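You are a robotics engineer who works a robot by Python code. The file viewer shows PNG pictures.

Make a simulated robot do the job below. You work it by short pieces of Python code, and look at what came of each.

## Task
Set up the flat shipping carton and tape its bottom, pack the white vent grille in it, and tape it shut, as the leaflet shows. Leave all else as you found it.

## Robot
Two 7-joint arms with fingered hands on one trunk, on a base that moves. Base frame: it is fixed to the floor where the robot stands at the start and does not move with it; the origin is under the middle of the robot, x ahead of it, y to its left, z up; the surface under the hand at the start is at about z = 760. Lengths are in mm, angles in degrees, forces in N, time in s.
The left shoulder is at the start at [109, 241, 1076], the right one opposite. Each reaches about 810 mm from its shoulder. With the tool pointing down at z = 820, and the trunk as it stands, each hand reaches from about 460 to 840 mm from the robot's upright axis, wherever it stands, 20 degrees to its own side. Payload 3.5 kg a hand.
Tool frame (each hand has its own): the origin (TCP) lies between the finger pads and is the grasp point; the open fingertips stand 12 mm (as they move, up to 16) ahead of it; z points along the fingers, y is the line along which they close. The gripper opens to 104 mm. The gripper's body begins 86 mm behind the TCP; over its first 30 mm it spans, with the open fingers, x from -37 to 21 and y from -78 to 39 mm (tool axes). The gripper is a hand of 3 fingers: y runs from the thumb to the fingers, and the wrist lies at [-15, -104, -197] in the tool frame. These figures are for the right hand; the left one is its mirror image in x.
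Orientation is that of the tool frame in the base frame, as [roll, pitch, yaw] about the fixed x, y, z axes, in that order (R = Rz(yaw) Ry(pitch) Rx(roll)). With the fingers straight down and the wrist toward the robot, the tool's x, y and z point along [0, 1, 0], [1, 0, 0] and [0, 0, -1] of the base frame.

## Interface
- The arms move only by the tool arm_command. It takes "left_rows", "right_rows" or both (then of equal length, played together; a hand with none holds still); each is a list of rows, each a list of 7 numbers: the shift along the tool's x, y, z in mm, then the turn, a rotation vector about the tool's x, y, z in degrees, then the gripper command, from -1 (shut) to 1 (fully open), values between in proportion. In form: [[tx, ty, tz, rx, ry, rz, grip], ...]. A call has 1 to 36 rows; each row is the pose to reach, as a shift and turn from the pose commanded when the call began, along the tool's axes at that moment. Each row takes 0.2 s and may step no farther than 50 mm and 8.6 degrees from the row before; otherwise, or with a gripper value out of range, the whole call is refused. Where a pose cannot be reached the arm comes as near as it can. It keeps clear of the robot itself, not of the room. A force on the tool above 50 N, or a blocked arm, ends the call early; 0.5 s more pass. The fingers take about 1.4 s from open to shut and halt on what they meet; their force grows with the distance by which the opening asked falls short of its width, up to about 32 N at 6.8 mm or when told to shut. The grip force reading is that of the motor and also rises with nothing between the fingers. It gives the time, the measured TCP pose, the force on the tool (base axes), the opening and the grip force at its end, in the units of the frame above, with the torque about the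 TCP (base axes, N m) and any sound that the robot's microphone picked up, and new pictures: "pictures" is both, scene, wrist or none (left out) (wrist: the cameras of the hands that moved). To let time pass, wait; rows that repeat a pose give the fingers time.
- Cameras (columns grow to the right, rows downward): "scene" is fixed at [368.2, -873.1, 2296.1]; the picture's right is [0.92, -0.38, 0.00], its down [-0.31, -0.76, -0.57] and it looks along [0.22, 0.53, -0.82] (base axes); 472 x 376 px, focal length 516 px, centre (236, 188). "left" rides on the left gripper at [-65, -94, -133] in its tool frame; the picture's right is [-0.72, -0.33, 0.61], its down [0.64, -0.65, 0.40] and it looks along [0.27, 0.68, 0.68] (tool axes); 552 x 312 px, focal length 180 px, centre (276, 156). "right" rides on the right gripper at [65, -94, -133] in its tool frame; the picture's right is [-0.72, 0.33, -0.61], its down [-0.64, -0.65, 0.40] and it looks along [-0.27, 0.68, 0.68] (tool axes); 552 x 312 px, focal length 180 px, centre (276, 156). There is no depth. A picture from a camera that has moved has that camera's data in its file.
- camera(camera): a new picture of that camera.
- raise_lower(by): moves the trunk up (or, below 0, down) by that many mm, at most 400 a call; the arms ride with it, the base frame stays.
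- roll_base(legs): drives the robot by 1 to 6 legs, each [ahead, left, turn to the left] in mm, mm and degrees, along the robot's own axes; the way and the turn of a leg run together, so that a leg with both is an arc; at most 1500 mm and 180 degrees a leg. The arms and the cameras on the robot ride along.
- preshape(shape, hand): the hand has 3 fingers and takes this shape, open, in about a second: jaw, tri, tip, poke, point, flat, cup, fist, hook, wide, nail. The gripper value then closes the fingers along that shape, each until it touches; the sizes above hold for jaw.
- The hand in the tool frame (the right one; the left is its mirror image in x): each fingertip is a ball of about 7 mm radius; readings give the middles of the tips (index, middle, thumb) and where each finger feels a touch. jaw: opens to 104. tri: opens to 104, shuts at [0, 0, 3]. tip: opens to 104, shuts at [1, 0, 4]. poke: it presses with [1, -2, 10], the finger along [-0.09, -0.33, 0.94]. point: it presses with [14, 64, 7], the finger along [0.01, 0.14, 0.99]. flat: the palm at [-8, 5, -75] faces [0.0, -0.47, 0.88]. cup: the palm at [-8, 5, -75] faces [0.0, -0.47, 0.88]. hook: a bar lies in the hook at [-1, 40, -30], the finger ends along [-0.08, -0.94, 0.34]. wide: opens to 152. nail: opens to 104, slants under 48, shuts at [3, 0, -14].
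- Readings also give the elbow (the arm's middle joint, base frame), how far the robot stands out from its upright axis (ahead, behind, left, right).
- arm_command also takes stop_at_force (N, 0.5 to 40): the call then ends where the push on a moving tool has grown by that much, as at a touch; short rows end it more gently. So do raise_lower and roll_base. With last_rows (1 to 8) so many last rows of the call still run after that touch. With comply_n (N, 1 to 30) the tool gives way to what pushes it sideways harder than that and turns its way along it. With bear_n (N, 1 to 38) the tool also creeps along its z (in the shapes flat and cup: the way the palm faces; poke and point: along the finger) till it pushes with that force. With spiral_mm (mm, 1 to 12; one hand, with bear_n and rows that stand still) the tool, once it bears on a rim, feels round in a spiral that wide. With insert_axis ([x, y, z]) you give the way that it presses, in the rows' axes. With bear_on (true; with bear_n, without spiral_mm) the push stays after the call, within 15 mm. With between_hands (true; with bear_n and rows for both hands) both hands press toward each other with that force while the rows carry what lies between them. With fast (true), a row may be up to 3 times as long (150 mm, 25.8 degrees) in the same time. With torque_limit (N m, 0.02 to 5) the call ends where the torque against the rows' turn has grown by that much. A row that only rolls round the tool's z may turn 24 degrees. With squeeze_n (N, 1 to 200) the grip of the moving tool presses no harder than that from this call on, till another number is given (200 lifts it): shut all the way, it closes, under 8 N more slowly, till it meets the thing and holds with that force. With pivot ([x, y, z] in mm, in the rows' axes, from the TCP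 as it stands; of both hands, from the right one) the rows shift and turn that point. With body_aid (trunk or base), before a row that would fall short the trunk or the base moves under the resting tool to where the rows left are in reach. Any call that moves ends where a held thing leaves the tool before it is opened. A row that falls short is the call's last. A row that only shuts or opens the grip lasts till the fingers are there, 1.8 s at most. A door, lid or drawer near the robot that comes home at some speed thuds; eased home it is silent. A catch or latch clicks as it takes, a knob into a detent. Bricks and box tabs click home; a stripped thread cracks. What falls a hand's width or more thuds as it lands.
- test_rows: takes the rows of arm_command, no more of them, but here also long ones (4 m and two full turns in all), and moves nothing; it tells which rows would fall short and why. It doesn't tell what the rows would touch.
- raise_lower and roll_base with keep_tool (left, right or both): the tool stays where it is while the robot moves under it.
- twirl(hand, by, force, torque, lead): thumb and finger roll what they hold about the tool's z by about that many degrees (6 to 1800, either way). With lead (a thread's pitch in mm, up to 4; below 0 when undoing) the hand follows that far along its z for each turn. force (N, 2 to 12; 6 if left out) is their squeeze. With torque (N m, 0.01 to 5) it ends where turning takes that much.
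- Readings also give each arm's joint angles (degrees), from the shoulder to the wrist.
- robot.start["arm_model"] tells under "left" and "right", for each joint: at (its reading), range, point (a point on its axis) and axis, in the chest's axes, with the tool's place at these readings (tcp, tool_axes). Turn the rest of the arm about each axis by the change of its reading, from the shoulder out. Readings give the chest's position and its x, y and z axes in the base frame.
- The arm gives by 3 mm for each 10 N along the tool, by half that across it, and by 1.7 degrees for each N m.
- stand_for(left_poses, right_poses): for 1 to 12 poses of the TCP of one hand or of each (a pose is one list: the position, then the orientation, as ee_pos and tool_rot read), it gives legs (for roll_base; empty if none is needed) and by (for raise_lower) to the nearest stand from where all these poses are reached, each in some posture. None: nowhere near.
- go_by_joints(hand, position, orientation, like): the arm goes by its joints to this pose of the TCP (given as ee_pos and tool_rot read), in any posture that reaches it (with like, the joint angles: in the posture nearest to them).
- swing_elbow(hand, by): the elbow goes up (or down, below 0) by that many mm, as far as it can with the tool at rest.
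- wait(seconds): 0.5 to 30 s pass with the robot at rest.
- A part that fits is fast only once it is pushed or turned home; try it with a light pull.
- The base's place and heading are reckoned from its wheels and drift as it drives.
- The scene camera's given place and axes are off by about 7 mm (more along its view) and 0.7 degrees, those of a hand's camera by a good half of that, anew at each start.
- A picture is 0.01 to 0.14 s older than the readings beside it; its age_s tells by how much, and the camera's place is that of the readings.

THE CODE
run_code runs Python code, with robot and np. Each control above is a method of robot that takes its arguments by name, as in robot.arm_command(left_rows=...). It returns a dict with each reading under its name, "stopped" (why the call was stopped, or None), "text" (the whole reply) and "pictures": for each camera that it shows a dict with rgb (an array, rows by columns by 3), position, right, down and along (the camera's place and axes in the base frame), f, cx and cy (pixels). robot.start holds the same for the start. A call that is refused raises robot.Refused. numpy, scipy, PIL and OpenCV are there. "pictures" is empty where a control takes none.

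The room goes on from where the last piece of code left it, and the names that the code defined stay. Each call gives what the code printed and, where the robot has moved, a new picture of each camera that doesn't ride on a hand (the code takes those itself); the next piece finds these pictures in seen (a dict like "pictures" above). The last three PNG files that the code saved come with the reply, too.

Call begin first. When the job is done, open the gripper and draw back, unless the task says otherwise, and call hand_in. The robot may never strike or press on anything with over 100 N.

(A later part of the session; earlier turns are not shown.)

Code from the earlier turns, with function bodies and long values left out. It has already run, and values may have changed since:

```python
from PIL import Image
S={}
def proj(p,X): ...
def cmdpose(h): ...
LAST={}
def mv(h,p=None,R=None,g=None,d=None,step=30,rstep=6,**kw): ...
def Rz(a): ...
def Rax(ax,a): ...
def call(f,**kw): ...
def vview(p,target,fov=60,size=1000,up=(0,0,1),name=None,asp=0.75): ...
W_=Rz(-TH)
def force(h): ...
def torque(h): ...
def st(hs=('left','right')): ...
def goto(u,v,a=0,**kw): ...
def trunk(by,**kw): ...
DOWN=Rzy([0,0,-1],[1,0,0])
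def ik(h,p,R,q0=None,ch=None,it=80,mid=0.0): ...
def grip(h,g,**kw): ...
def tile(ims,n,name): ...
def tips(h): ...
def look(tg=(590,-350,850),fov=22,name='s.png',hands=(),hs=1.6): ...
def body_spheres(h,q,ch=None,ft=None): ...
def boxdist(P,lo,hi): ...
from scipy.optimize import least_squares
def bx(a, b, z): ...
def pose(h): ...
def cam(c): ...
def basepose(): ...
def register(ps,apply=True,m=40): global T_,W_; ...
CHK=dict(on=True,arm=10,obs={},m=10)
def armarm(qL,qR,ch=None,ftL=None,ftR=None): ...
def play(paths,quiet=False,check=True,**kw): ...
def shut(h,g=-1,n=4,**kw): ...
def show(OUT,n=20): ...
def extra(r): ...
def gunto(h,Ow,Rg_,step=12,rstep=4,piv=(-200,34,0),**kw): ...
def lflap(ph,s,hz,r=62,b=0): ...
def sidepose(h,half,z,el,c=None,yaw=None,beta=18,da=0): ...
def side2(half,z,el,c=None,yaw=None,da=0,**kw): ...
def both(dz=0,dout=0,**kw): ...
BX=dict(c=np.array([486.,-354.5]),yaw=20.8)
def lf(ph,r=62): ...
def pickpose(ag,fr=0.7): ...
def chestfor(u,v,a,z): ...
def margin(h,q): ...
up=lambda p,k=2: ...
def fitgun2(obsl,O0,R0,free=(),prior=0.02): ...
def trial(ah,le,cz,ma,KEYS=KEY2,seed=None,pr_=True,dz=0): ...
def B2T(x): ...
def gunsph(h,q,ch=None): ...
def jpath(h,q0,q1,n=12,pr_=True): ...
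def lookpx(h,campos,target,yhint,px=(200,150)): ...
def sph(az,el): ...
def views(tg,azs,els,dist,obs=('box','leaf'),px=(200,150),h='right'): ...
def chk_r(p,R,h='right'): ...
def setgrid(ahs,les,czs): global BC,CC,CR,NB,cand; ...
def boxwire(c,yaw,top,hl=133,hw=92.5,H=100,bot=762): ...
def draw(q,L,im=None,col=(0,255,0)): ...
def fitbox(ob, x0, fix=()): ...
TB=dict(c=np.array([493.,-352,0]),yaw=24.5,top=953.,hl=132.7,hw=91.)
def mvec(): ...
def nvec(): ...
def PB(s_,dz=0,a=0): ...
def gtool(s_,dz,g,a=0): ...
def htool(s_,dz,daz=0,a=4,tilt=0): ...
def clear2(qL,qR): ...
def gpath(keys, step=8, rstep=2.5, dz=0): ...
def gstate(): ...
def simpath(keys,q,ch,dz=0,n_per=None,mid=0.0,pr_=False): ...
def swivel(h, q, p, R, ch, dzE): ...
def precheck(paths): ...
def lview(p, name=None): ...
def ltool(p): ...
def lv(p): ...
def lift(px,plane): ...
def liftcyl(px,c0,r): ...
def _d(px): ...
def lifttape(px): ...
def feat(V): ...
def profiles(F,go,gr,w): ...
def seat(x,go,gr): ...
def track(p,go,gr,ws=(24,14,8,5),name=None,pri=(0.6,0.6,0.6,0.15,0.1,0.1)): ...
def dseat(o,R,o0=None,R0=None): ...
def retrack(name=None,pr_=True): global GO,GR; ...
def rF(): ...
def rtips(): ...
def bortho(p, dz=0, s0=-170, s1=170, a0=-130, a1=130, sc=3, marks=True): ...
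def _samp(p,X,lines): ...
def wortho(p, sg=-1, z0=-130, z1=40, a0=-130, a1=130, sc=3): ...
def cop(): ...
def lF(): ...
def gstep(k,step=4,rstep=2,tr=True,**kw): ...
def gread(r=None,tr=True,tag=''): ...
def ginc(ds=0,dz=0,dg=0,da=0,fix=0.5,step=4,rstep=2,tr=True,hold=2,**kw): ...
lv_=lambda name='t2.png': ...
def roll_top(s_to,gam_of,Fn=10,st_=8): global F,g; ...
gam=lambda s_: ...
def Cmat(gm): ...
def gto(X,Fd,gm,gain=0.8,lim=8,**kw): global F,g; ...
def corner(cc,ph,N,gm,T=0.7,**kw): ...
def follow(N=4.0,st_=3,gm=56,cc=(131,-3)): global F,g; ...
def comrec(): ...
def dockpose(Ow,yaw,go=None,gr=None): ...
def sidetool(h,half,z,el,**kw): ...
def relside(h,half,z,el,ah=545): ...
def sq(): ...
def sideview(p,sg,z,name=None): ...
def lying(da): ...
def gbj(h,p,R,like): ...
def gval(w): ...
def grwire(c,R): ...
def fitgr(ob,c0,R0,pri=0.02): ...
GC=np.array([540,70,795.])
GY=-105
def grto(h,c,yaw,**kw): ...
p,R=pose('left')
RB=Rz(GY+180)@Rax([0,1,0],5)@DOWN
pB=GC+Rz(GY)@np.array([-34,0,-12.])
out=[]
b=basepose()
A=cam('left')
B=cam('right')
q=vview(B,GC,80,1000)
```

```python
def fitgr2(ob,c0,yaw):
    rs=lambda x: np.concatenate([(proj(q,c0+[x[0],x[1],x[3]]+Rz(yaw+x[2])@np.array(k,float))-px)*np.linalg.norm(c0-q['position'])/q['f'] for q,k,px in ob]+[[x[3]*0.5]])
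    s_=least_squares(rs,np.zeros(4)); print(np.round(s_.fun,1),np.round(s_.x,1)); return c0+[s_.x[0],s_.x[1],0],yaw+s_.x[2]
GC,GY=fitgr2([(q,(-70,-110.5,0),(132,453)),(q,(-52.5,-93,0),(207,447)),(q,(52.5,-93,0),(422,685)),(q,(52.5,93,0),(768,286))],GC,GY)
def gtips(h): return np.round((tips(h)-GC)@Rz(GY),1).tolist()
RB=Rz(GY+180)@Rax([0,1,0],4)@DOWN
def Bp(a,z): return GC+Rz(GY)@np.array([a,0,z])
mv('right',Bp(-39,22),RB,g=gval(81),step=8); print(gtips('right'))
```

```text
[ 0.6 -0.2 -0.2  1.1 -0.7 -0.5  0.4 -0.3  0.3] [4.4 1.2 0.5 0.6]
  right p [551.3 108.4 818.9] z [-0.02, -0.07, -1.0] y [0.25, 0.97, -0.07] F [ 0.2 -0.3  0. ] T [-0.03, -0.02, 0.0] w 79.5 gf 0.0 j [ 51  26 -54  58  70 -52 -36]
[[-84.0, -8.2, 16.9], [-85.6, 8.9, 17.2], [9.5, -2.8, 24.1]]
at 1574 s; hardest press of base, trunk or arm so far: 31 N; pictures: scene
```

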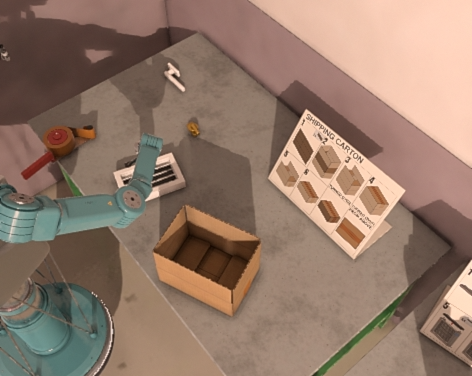

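```python
mv('right',Bp(-40.5,4),RB,step=5,quiet=True,stop_at_force=3); print(gtips('right'),force('right'))
r=mv('right',Bp(-40.5,-13),RB,step=2,quiet=True,stop_at_force=2.5); print(gtips('right'),force('right'),S['right_touch'] if 'right_touch' in r else None)
p,R=cmdpose('right'); ea=Rz(GY)@np.array([1,0,0.])
play({'right':[(p+ea*2+[0,0,-1],R,gval(74))]*3+[(p+ea*3+[0,0,-2.5],R,gval(69))]*3},quiet=True); print(gtips('right'),force('right'),S['right_gripper_width'])
shut('right'); print(gtips('right'),force('right'))
mv('right',d=[0,0,15],step=4); print(S['right_touch'],gtips('right'))
B=cam('right'); q=vview(B,GC,90,1000,name='t1.png'); s=look(GC,14)
```

```text
[[-83.6, -8.7, -3.2], [-85.2, 8.4, -2.9], [9.9, -3.1, 4.0]] [-0.1 -0.4 -0.1]
   >> stopped in row 9 (right hand): the force on the tool changed by as much as was asked; the commanded pose now lies on the row's line, as far along as the tool got
[[-85.0, -7.9, -16.6], [-86.6, 9.2, -16.3], [8.5, -2.3, -9.2]] [0.2 0.6 0. ] [None, None, [4.0, -52.7, 11.0]]
[[-77.3, -6.9, -15.8], [-78.0, 9.6, -16.4], [7.2, -0.3, -8.7]] [0.5 2.4 2.3] 67.4
  grip 56.7 31.8 [[6.4, 39.4, 3.8], [-10.8, 39.0, 4.2], [-0.1, -37.1, 3.9]] [[5.7, 34.7, 3.6], [-10.7, 34.8, 2.6], [0.1, -34.0, -3.0]]
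[[-74.0, -8.5, -17.1], [-73.7, 8.7, -17.6], [2.3, -1.7, -12.3]] [-0.2 -1.3 -0.2]
  right p [551.1 104.7 800.4] z [-0.03, -0.06, -1.0] y [0.25, 0.97, -0.07] F [-0.1 -0.3 -3.6] T [0.11, -0.02, 0.0] w 56.7 gf 32.2 j [ 50  24 -53  54  71 -50 -39]
[[6.3, 34.6, 3.8], [-11.4, 35.3, 3.4], [0.6, -33.7, -3.0]] [[-73.2, -8.4, -1.0], [-72.8, 8.8, -1.5], [3.1, -1.8, 4.0]]
at 1582 s; hardest press of base, trunk or arm so far: 31 N; pictures: scene, t1.png, s.png
```

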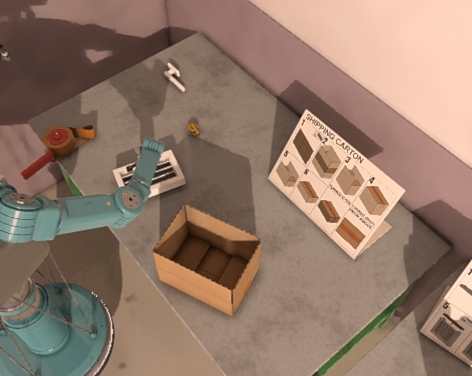

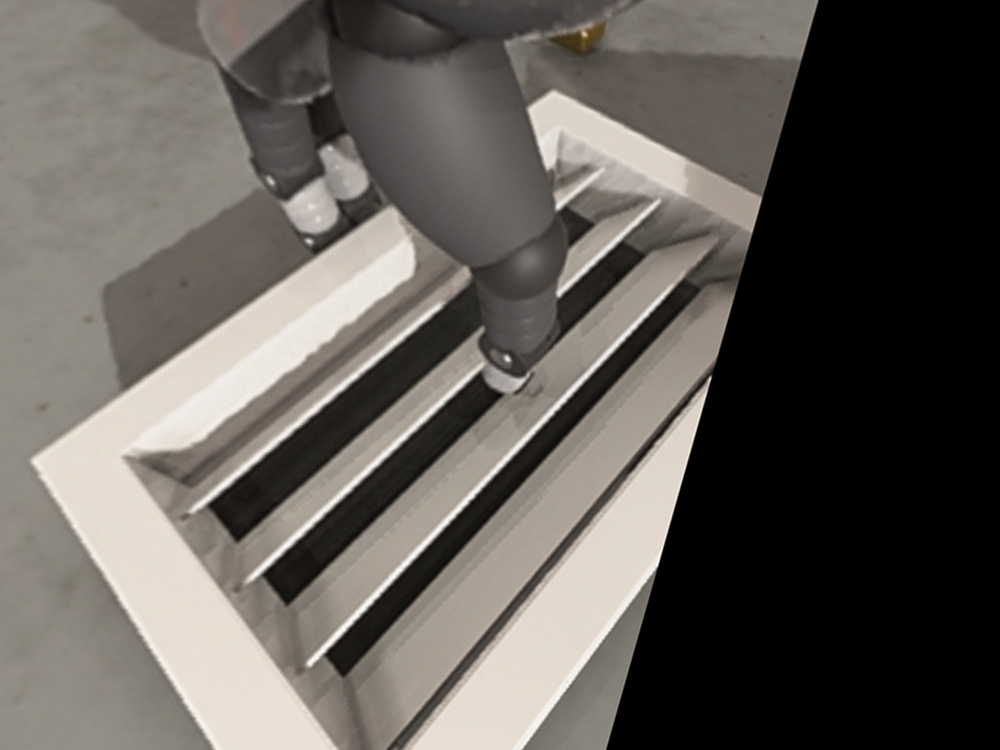

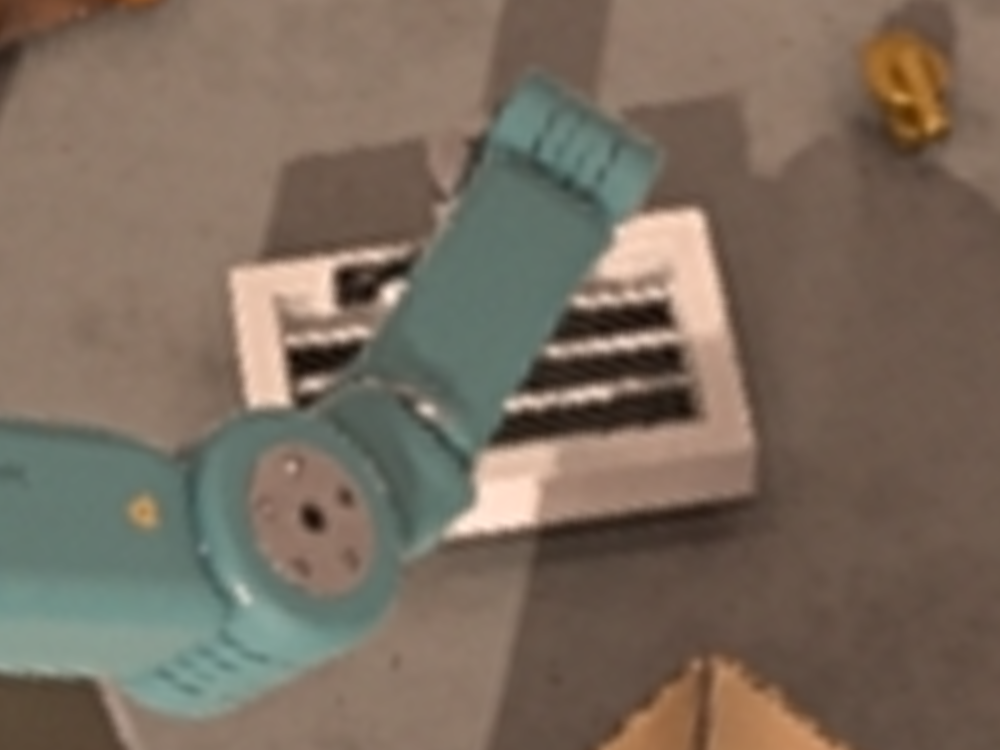

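```python
gc,gR=fitgr([(q,(-70,-110.5,0),(30,460)),(q,(-70,110.5,0),(553,88)),(q,(-52.5,-93,0),(122,455)),(q,(-52.5,93,0),(560,128)),(q,(-29,-92,-4),(186,515)),(q,(-3,-92,-4),(240,588)),(q,(22,-92,-4),(304,669)),(q,(-29,92,-4),(603,168)),(q,(-3,92,-4),(660,200))],GC+[0,0,15],Rz(GY))
p,R=pose('right'); HO_=R.T@(gc-p); HR_=R.T@gR; print(gc,HO_,np.round(HR_,3).tolist())
mv('right',d=[0,0,250],step=20)
B=cam('right'); p,R=pose('right'); q=vview(B,p+R@HO_,90,1000); Image.fromarray(draw(q,grwire(p+R@HO_,R@HR_))).save('t1.png')
out=[]; Rt=Rz(204.5)@HR_.T
for hd in (-10,10,25):
  for bu in (-100,-40,20):
    for bv in (-500,-400,-300):
      for cz in (1220,1270,1330):
        ch=chestfor(bu,bv,hd,cz); q=np.array([60,40,-40,90,70,-80,0.]); mm=99; cl=999
        for z in(1030,900,803):
            q,e1,e2_=ik('right',bx(-10,0,z)-Rt@HO_,Rt,q,ch,it=40,mid=0.3 if z>1000 else 0); mm=min(mm,margin('right',q)-e1)
        P,r,t=body_spheres('right',q,ch); X=(P-bx(0,0,0))@Rz(24.5); ar_=np.array([x in('upper','fore') for x in t]); cl=(boxdist(X,[-91,-133,762],[91,133,952])-r)[ar_].min()
        out.append((round(min(mm,25)+min(cl,20)),round(mm),round(cl),hd,bu,bv,cz,np.round(q)))
for o in sorted(out,key=lambda o:-o[0])[:8]: print(o)
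print([(t_,np.round(x).tolist(),r_) for t_,x,r_ in zip(t,X,r) if t_ in('palm','cam')],np.round(X[12]))
```

```text
res [-0.3 -0.2  0.5  0.4  0.6  0.3  0.1  0.  -0.8  0.4  0.3  0.2 -0.1 -0.5  0.2 -0.5 -0.5 -0.1] x [-0.1 -0.1 -1.1  1.9 -0.8  0.4]
[544.3  71.  808.9] [ -1.7 -34.8  -6.1] [[-0.007, -1.0, 0.014], [-0.995, 0.005, -0.104], [0.104, -0.015, -0.994]]
  right p [ 552.6  105.2 1050.3] z [-0.03, -0.06, -1.0] y [0.25, 0.97, -0.07] F [ 0.9  0.2 -4.2] T [0.15, -0.08, 0.0] w 56.7 gf 32.4 j [ 68  35 -49  82  73 -78 -16]
(21, 32, -4, -10, 20, -300, 1220, array([ 61.,   9., -85.,  76.,  39., -57.,  41.]))
(21, 27, -4, -10, 20, -300, 1270, array([ 52.,   4., -80.,  61.,  37., -49.,  32.]))
(21, 29, -4, 10, -100, -400, 1220, array([ 63.,   6., -71.,  49.,  40., -52.,  34.]))
(21, 33, -4, 10, -100, -300, 1220, array([ 58.,  24., -68.,  67.,  43., -54.,  31.]))
(21, 37, -4, 10, -100, -300, 1270, array([ 52.,  14., -63.,  47.,  43., -44.,  19.]))
(21, 30, -4, 10, -40, -400, 1220, array([ 61.,  15., -80.,  72.,  36., -59.,  51.]))
(21, 30, -4, 10, -40, -400, 1270, array([ 52.,   7., -74.,  54.,  33., -50.,  42.]))
(21, 30, -4, 10, -40, -300, 1220, array([ 56.,  32., -75.,  85.,  37., -58.,  46.]))
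[('palm', [-38.0, -12.0, 966.0], np.float64(40.0)), ('palm', [-16.0, -8.0, 941.0], np.float64(36.66666666666667)), ('palm', [7.0, -4.0, 917.0], np.float64(33.333333333333336)), ('palm', [29.0, 0.0, 893.0], np.float64(30.0)), ('cam', [-60.0, 65.0, 947.0], np.float64(24.0)), ('cam', [-66.0, 39.0, 984.0], np.float64(15.0))] [ -59.  -16. 1000.]
at 1585 s; hardest press of base, trunk or arm so far: 31 N; pictures: scene, t1.png
```

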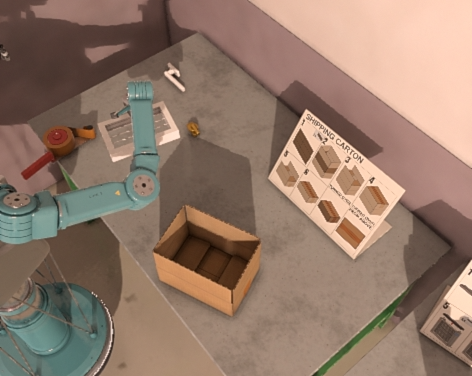

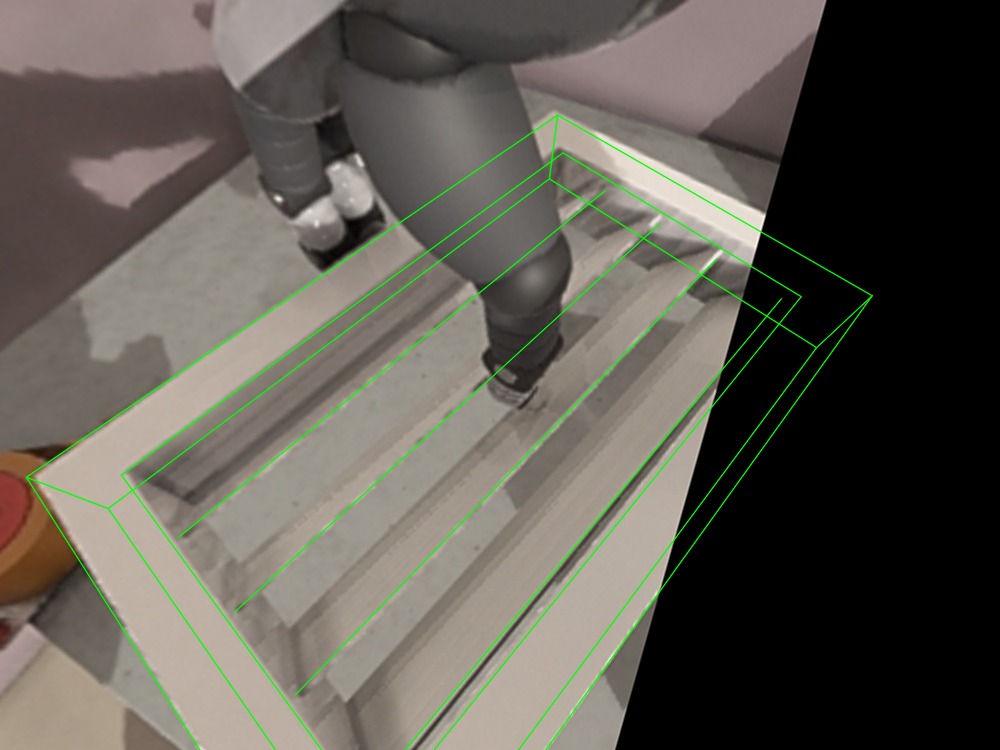

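```python
b=basepose(); rel=Rz(-10)@(bx(-10,0,1058)-np.array([-40,-350,0])); 
grto('right',B2T(rel+[0,-0,0]),204.5-10+b[2],step=20)
goto(-90,-350,10); goto(-40,-350,10); st()
p,R=lookpx('left',bx(-60,300,1090),bx(0,0,880),sph(-20,-20),(150,156)); q_,e1,e2_=ik('left',p,R); print(np.round(p),np.round(q_),e1,armarm(q_,np.array(S['right_joint angles'],float)))
A=cam('left');B=cam('right'); register([A,B],m=60)
s=look((494,-352,900),26,hands=('left','right'))
```

```text
right p [ 500.5  188.5 1048.3] z [-0.09, -0.06, -0.99] y [0.78, 0.62, -0.11] F [-0.4 -0.7 -3.8] T [0.07, -0.06, -0.03] w 56.3 gf 31.7 j [ 69  22 -56  92  45 -89  40]
base [ -97.2 -363.2    8.9]
base [ -37.8 -343.3   10.1]
  left p [ 421.1   44.2 1110. ] z [0.26, 0.05, -0.97] y [0.95, 0.17, 0.26] F [ 0.3 -0.4 -0.6] T [0.02, 0.0, 0.01] w 71.5 gf 0.0 j [ 41  53 -22 123  38 -82  39]
  right p [ 524.9 -335.5 1049.3] z [-0.1, -0.03, -0.99] y [0.91, 0.41, -0.11] F [-0.1 -1.  -4. ] T [0.04, -0.12, 0.01] w 55.7 gf 31.9 j [ 69  22 -56  92  45 -89  40]
[ 417. -125.  948.] [ 20.  36. -24. 110.  50. -54.  43.] 6.365919331474629e-05 (212.79202823937595, 'fing', 'fing')
register n [58, 8] shift [-0.05, 12.64, 0.82] sd [0.39, 3.37, 0.2] med px 0.25
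at 1593 s; hardest press of base, trunk or arm so far: 31 N; pictures: scene, s.png, h.png
```

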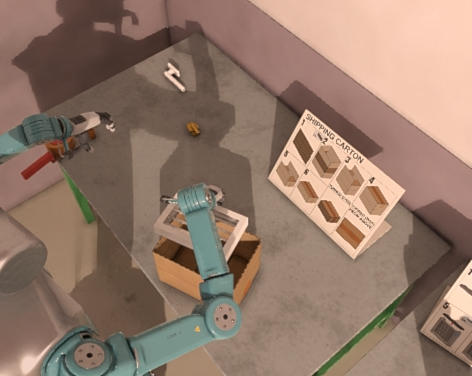

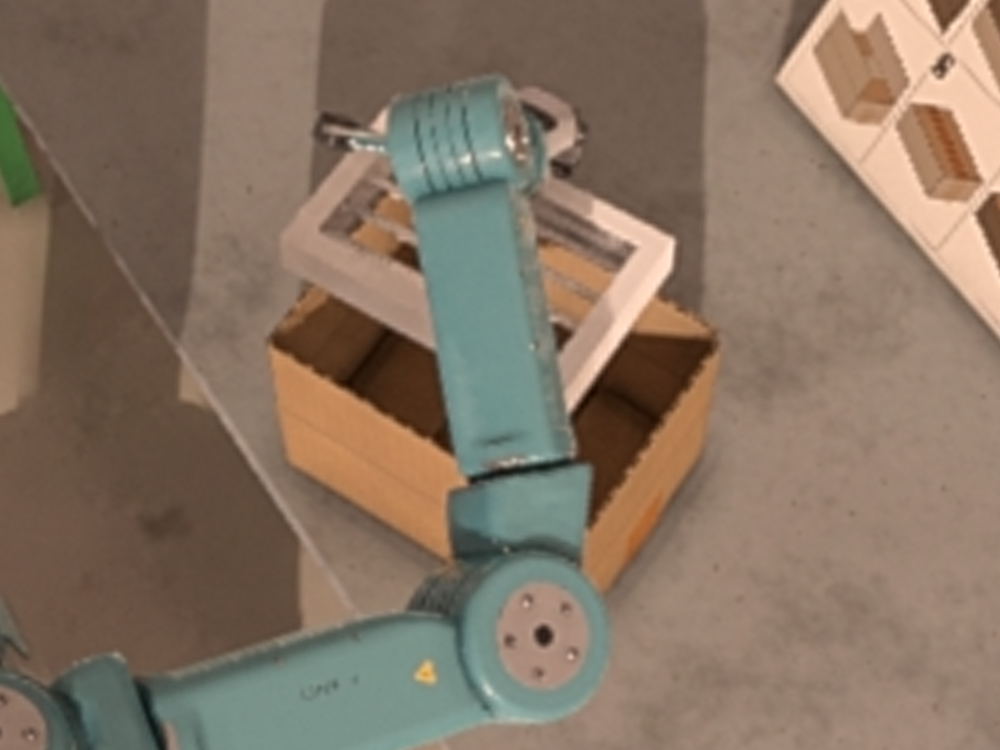

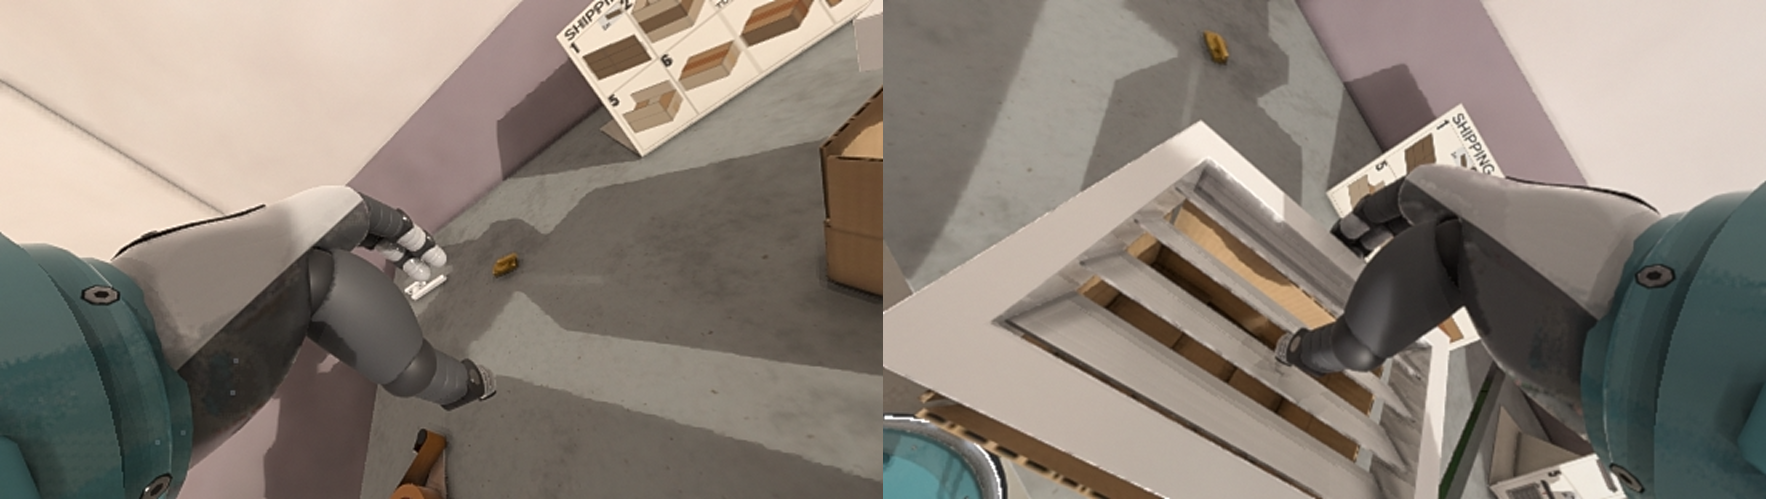

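```python
grto('right',bx(-10,0,1010),204.5,step=12)
p,R=lookpx('left',bx(-20,320,1110),bx(0,0,900),sph(-20,-20),(150,156)); mv('left',p,R)
A=cam('left');B=cam('right'); p,R=pose('right'); Lg=grwire(p+R@HO_,R@HR_); L=boxwire(BX['c'],24.5,952,TB['hl'],TB['hw'],88)
VA=vview(A,bx(0,0,900),60,1000,asp=1); VB=vview(B,p+R@HO_+[0,0,-60],110,1000,asp=1)
tile([draw(VA,Lg[:3],draw(VA,L),(255,0,0)),draw(VB,Lg[:3],draw(VB,L),(255,0,0))],2,'t1.png'); Image.fromarray(VA['rgb']).save('t2.png')
```

```text
right p [ 515.4 -340.5 1000. ] z [-0.1, -0.03, -0.99] y [0.91, 0.41, -0.1] F [-0.1 -0.3 -3.6] T [0.03, -0.15, -0.02] w 55.7 gf 31.6 j [ 62  27 -56  96  42 -84  40]
  left p [ 431.8 -107.9  962. ] z [0.01, -0.7, -0.72] y [0.99, 0.09, -0.08] F [-0.3  0.4  0.7] T [-0.02, -0.03, 0.06] w 71.5 gf 0.2 j [ 27  32 -23 101  61 -60  36]
at 1596 s; hardest press of base, trunk or arm so far: 31 N; pictures: scene, t1.png, t2.png
```

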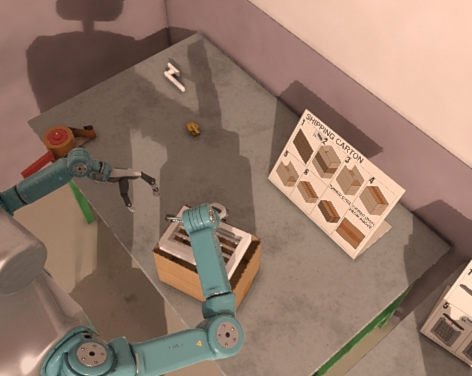

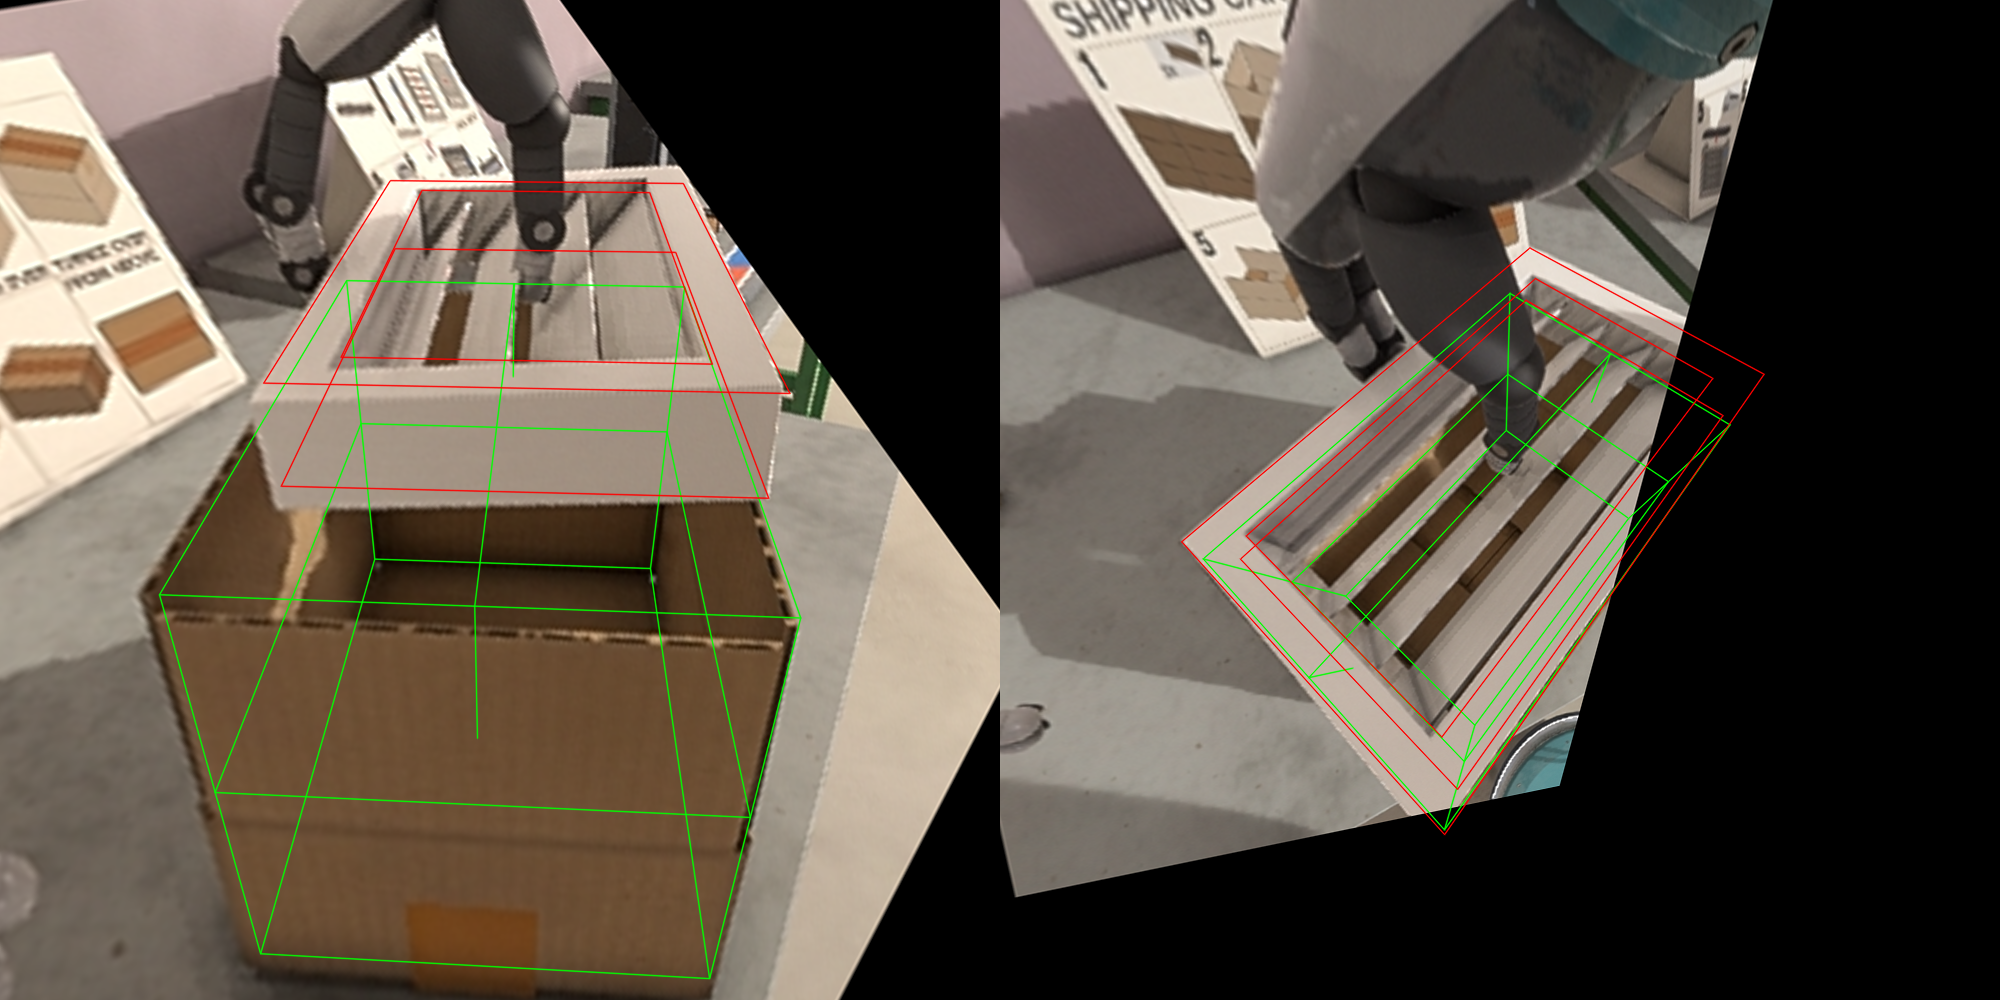

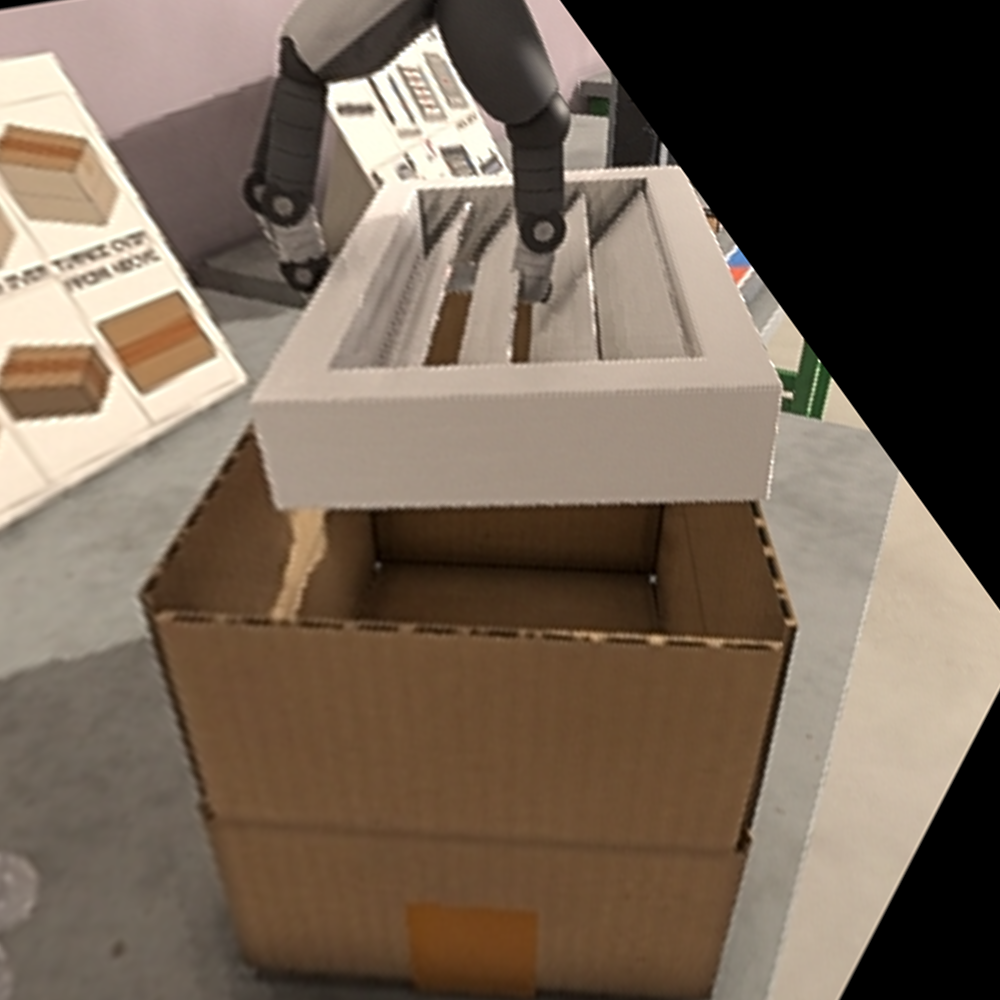

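```python
def fitbox2(ob,c0,yaw):
    rs=lambda x: np.concatenate([(proj(q,np.r_[c0,0]+[x[0],x[1],x[3]]+Rz(yaw+x[2])@np.array(k,float))-px)*np.linalg.norm(np.r_[c0,860]-q['position'])/q['f'] for q,k,px in ob]+[[x[3]*0.5]])
    s_=least_squares(rs,np.zeros(4),loss='soft_l1'); print(np.round(s_.fun,1),np.round(s_.x,1)); return c0+s_.x[:2],yaw+s_.x[2]
c_,y_=fitbox2([(VA,(91,129,952),(142,595)),(VA,(-91,129,952),(793,625)),(VA,(91,133,862),(200,807)),(VA,(-91,133,862),(750,840)),(VA,(87,-128,770),(379,566)),(VA,(-87,-128,770),(652,579)),(VA,(91,133,762),(247,972))],BX['c'],24.5)
p,R=pose('right')
gc,gR=fitgr([(VA,(-70,-110.5,0),(251,403)),(VA,(70,-110.5,0),(781,384)),(VA,(70,110.5,0),(680,167)),(VA,(-70,110.5,0),(386,182)),(VA,(-70,-110.5,-33),(279,508)),(VA,(70,-110.5,-33),(768,497))],p+R@HO_,R@HR_)
BX['c'],BX['yaw']=c_,y_; print((gc-bx(0,0,0))@Rz(y_),np.round(Rz(y_).T@gR,3))
```

```text
[ 0.8  0.   1.1  0.6 -0.3  0.6 -2.   1.3 -0.3 -4.  -1.2 -4.5  0.1 -2.5  0.9] [-2.6  7.5 -1.   1.8]
res [ 0.2  0.8  0.3  1.1  0.4 -0.1 -0.4  0.4 -0.6 -1.2 -0.1 -1.6] x [ 1.   4.3  1.5 -2.6  2.8 -0.4]
[  -9.6   -3.9 1011.7] [[-1.   0.   0.1]
 [-0.  -1.   0. ]
 [ 0.1  0.   1. ]]
at 1596 s; hardest press of base, trunk or arm so far: 31 N; pictures: none, as the robot has not moved
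```

```python
HO_=R.T@(gc-p); HR_=R.T@gR; BOXOBS=CHK['obs'].pop('box',None); Y=BX['yaw']+180
grto('right',bx(-10.5,0,1000),Y,step=8,quiet=True)
for z in (960,900,850):
    r=grto('right',bx(-10.5,0,z),Y,step=6,quiet=True,stop_at_force=2.5); print(z,np.round(force('right'),1),S['right_gripper_width'],np.round(S['right_joint angles']))
    if r['stopped']: break
A=cam('left');B=cam('right'); tile([vview(A,bx(0,0,900),60,900,asp=1)['rgb'],vview(B,bx(0,0,830),110,900,asp=1)['rgb']],2,'t1.png'); s=look(bx(0,0,880),18)
```

```text
960 [ 0.6  0.3 -4.1] 55.7 [ 55.  28. -58.  97.  35. -76.  43.]
900 [-0.4 -1.  -3.9] 55.2 [ 51.  27. -61.  91.  30. -67.  43.]
850 [-0.1 -0.1 -4.7] 55.2 [ 47.  25. -62.  84.  27. -60.  43.]
at 1605 s; hardest press of base, trunk or arm so far: 31 N; pictures: scene, t1.png, s.png
```

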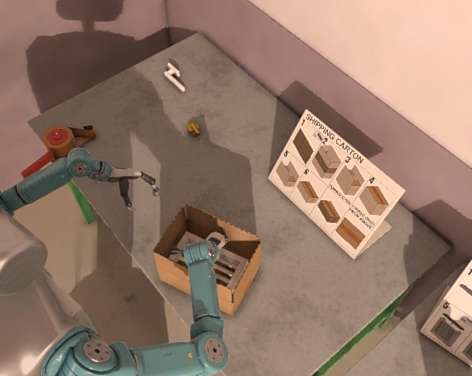

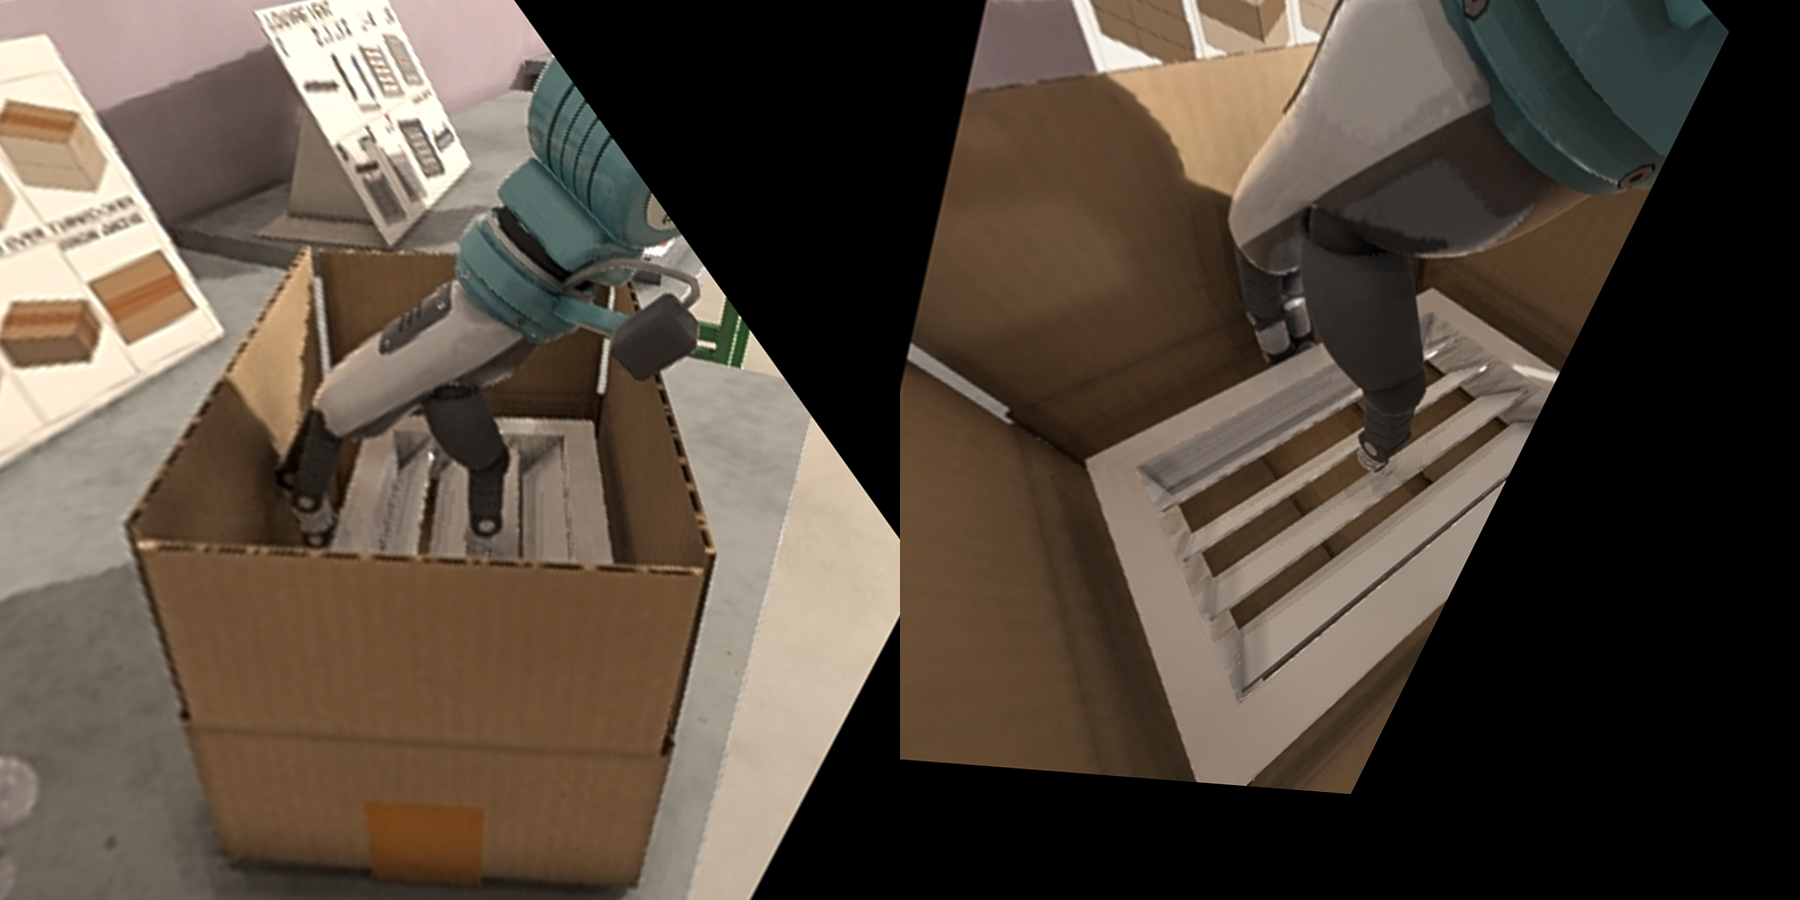

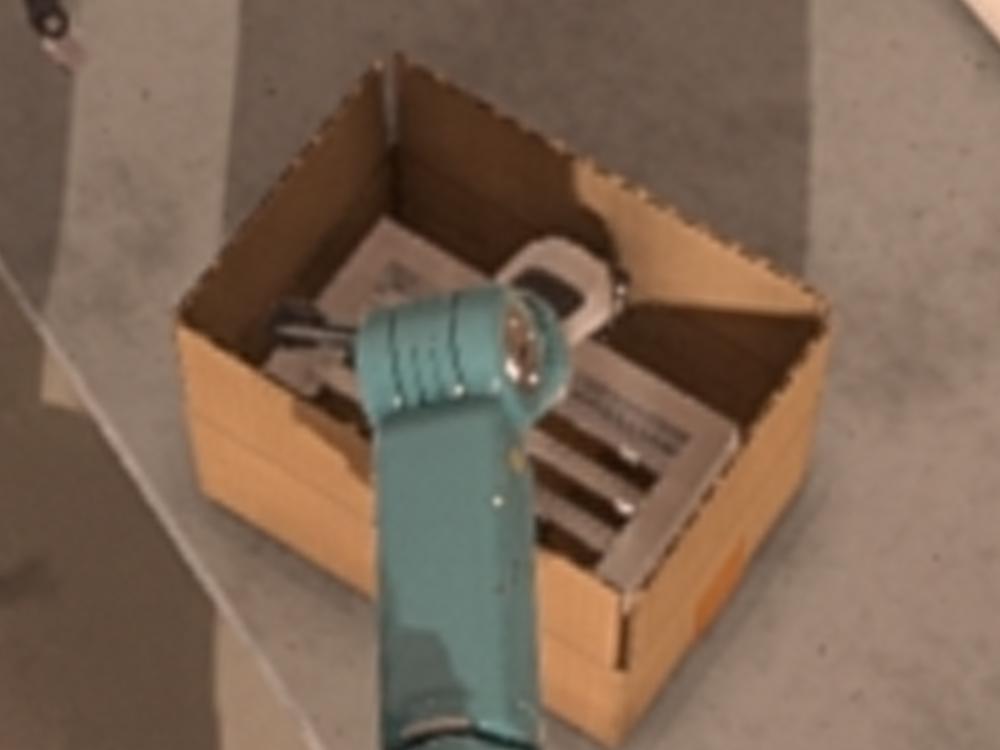

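```python
for z in (830,820,814,810,807,804,801,798):
    r=grto('right',bx(-10.5,0,z),Y,step=3,quiet=True,stop_at_force=7); call('wait',seconds=0.5); F=W_@np.array(S['right_mean force']); print(z,np.round(F,1),np.round(torque('right'),2))
    if F[2]>-0.3 or r['stopped']: break
A=cam('left');B=cam('right'); tile([vview(A,bx(0,0,900),60,900,asp=1)['rgb'],vview(B,bx(0,0,800),110,900,asp=1)['rgb']],2,'t1.png')
```

```text
830 [-0.1  0.3 -4.1] [ 0.1 -0.1  0. ]
820 [ 0.1 -0.2 -4. ] [ 0.  -0.1 -0. ]
814 [ 0.6  0.  -2.1] [ 0.1 -0.2  0. ]
810 [ 0.9 -1.   0.2] [ 0.1 -0.2 -0. ]
at 1611 s; hardest press of base, trunk or arm so far: 31 N; pictures: scene, t1.png
```

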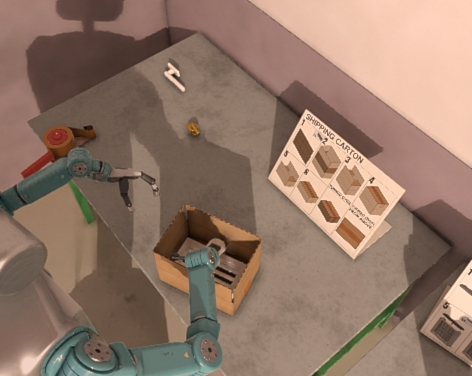

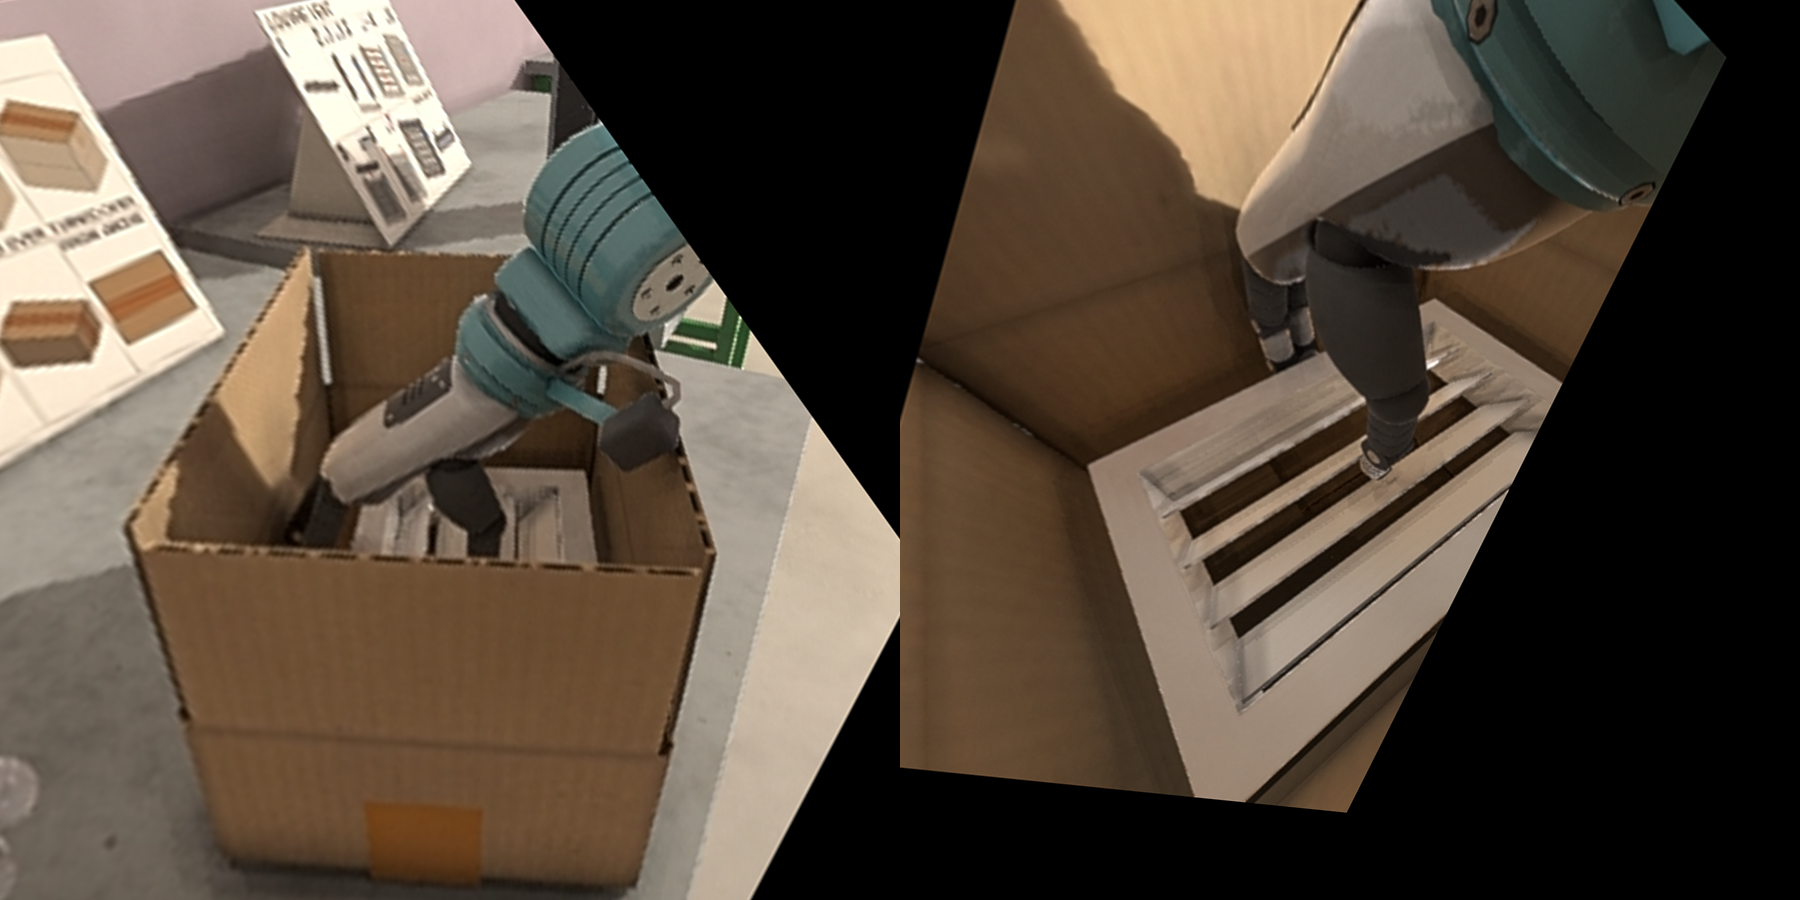

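```python
p,R=cmdpose('right'); en=Rz(BX['yaw'])@np.array([1,0,0.])
for w,sh in ((60,0),(65,1),(70,2.5)):
    play({'right':[(p-en*sh+[0,0,sh*0.8],R,gval(w))]*3},quiet=True); print(w,S['right_gripper_width'],np.round(force('right'),1))
for dz in (6,8,20,40):
    r=mv('right',d=[0,0,dz],step=3,quiet=True,stop_at_force=2.5); print(dz,np.round(force('right'),1))
    if r['stopped']: break
A=cam('left');B=cam('right'); tile([vview(A,bx(0,0,900),60,900,asp=1)['rgb'],vview(B,bx(0,0,800),110,900,asp=1)['rgb']],2,'t1.png')
```

```text
60 60.5 [0.2 0.5 0.4]
65 66.5 [-0.4 -0.3 -0.2]
70 70.9 [ 1.5  0.5 -0.3]
6 [ 1.8  0.3 -1.8]
8 [0.  0.  0.2]
20 [0.7 0.7 0.3]
40 [-0.1  1.   0.3]
at 1621 s; hardest press of base, trunk or arm so far: 31 N; pictures: scene, t1.png
```

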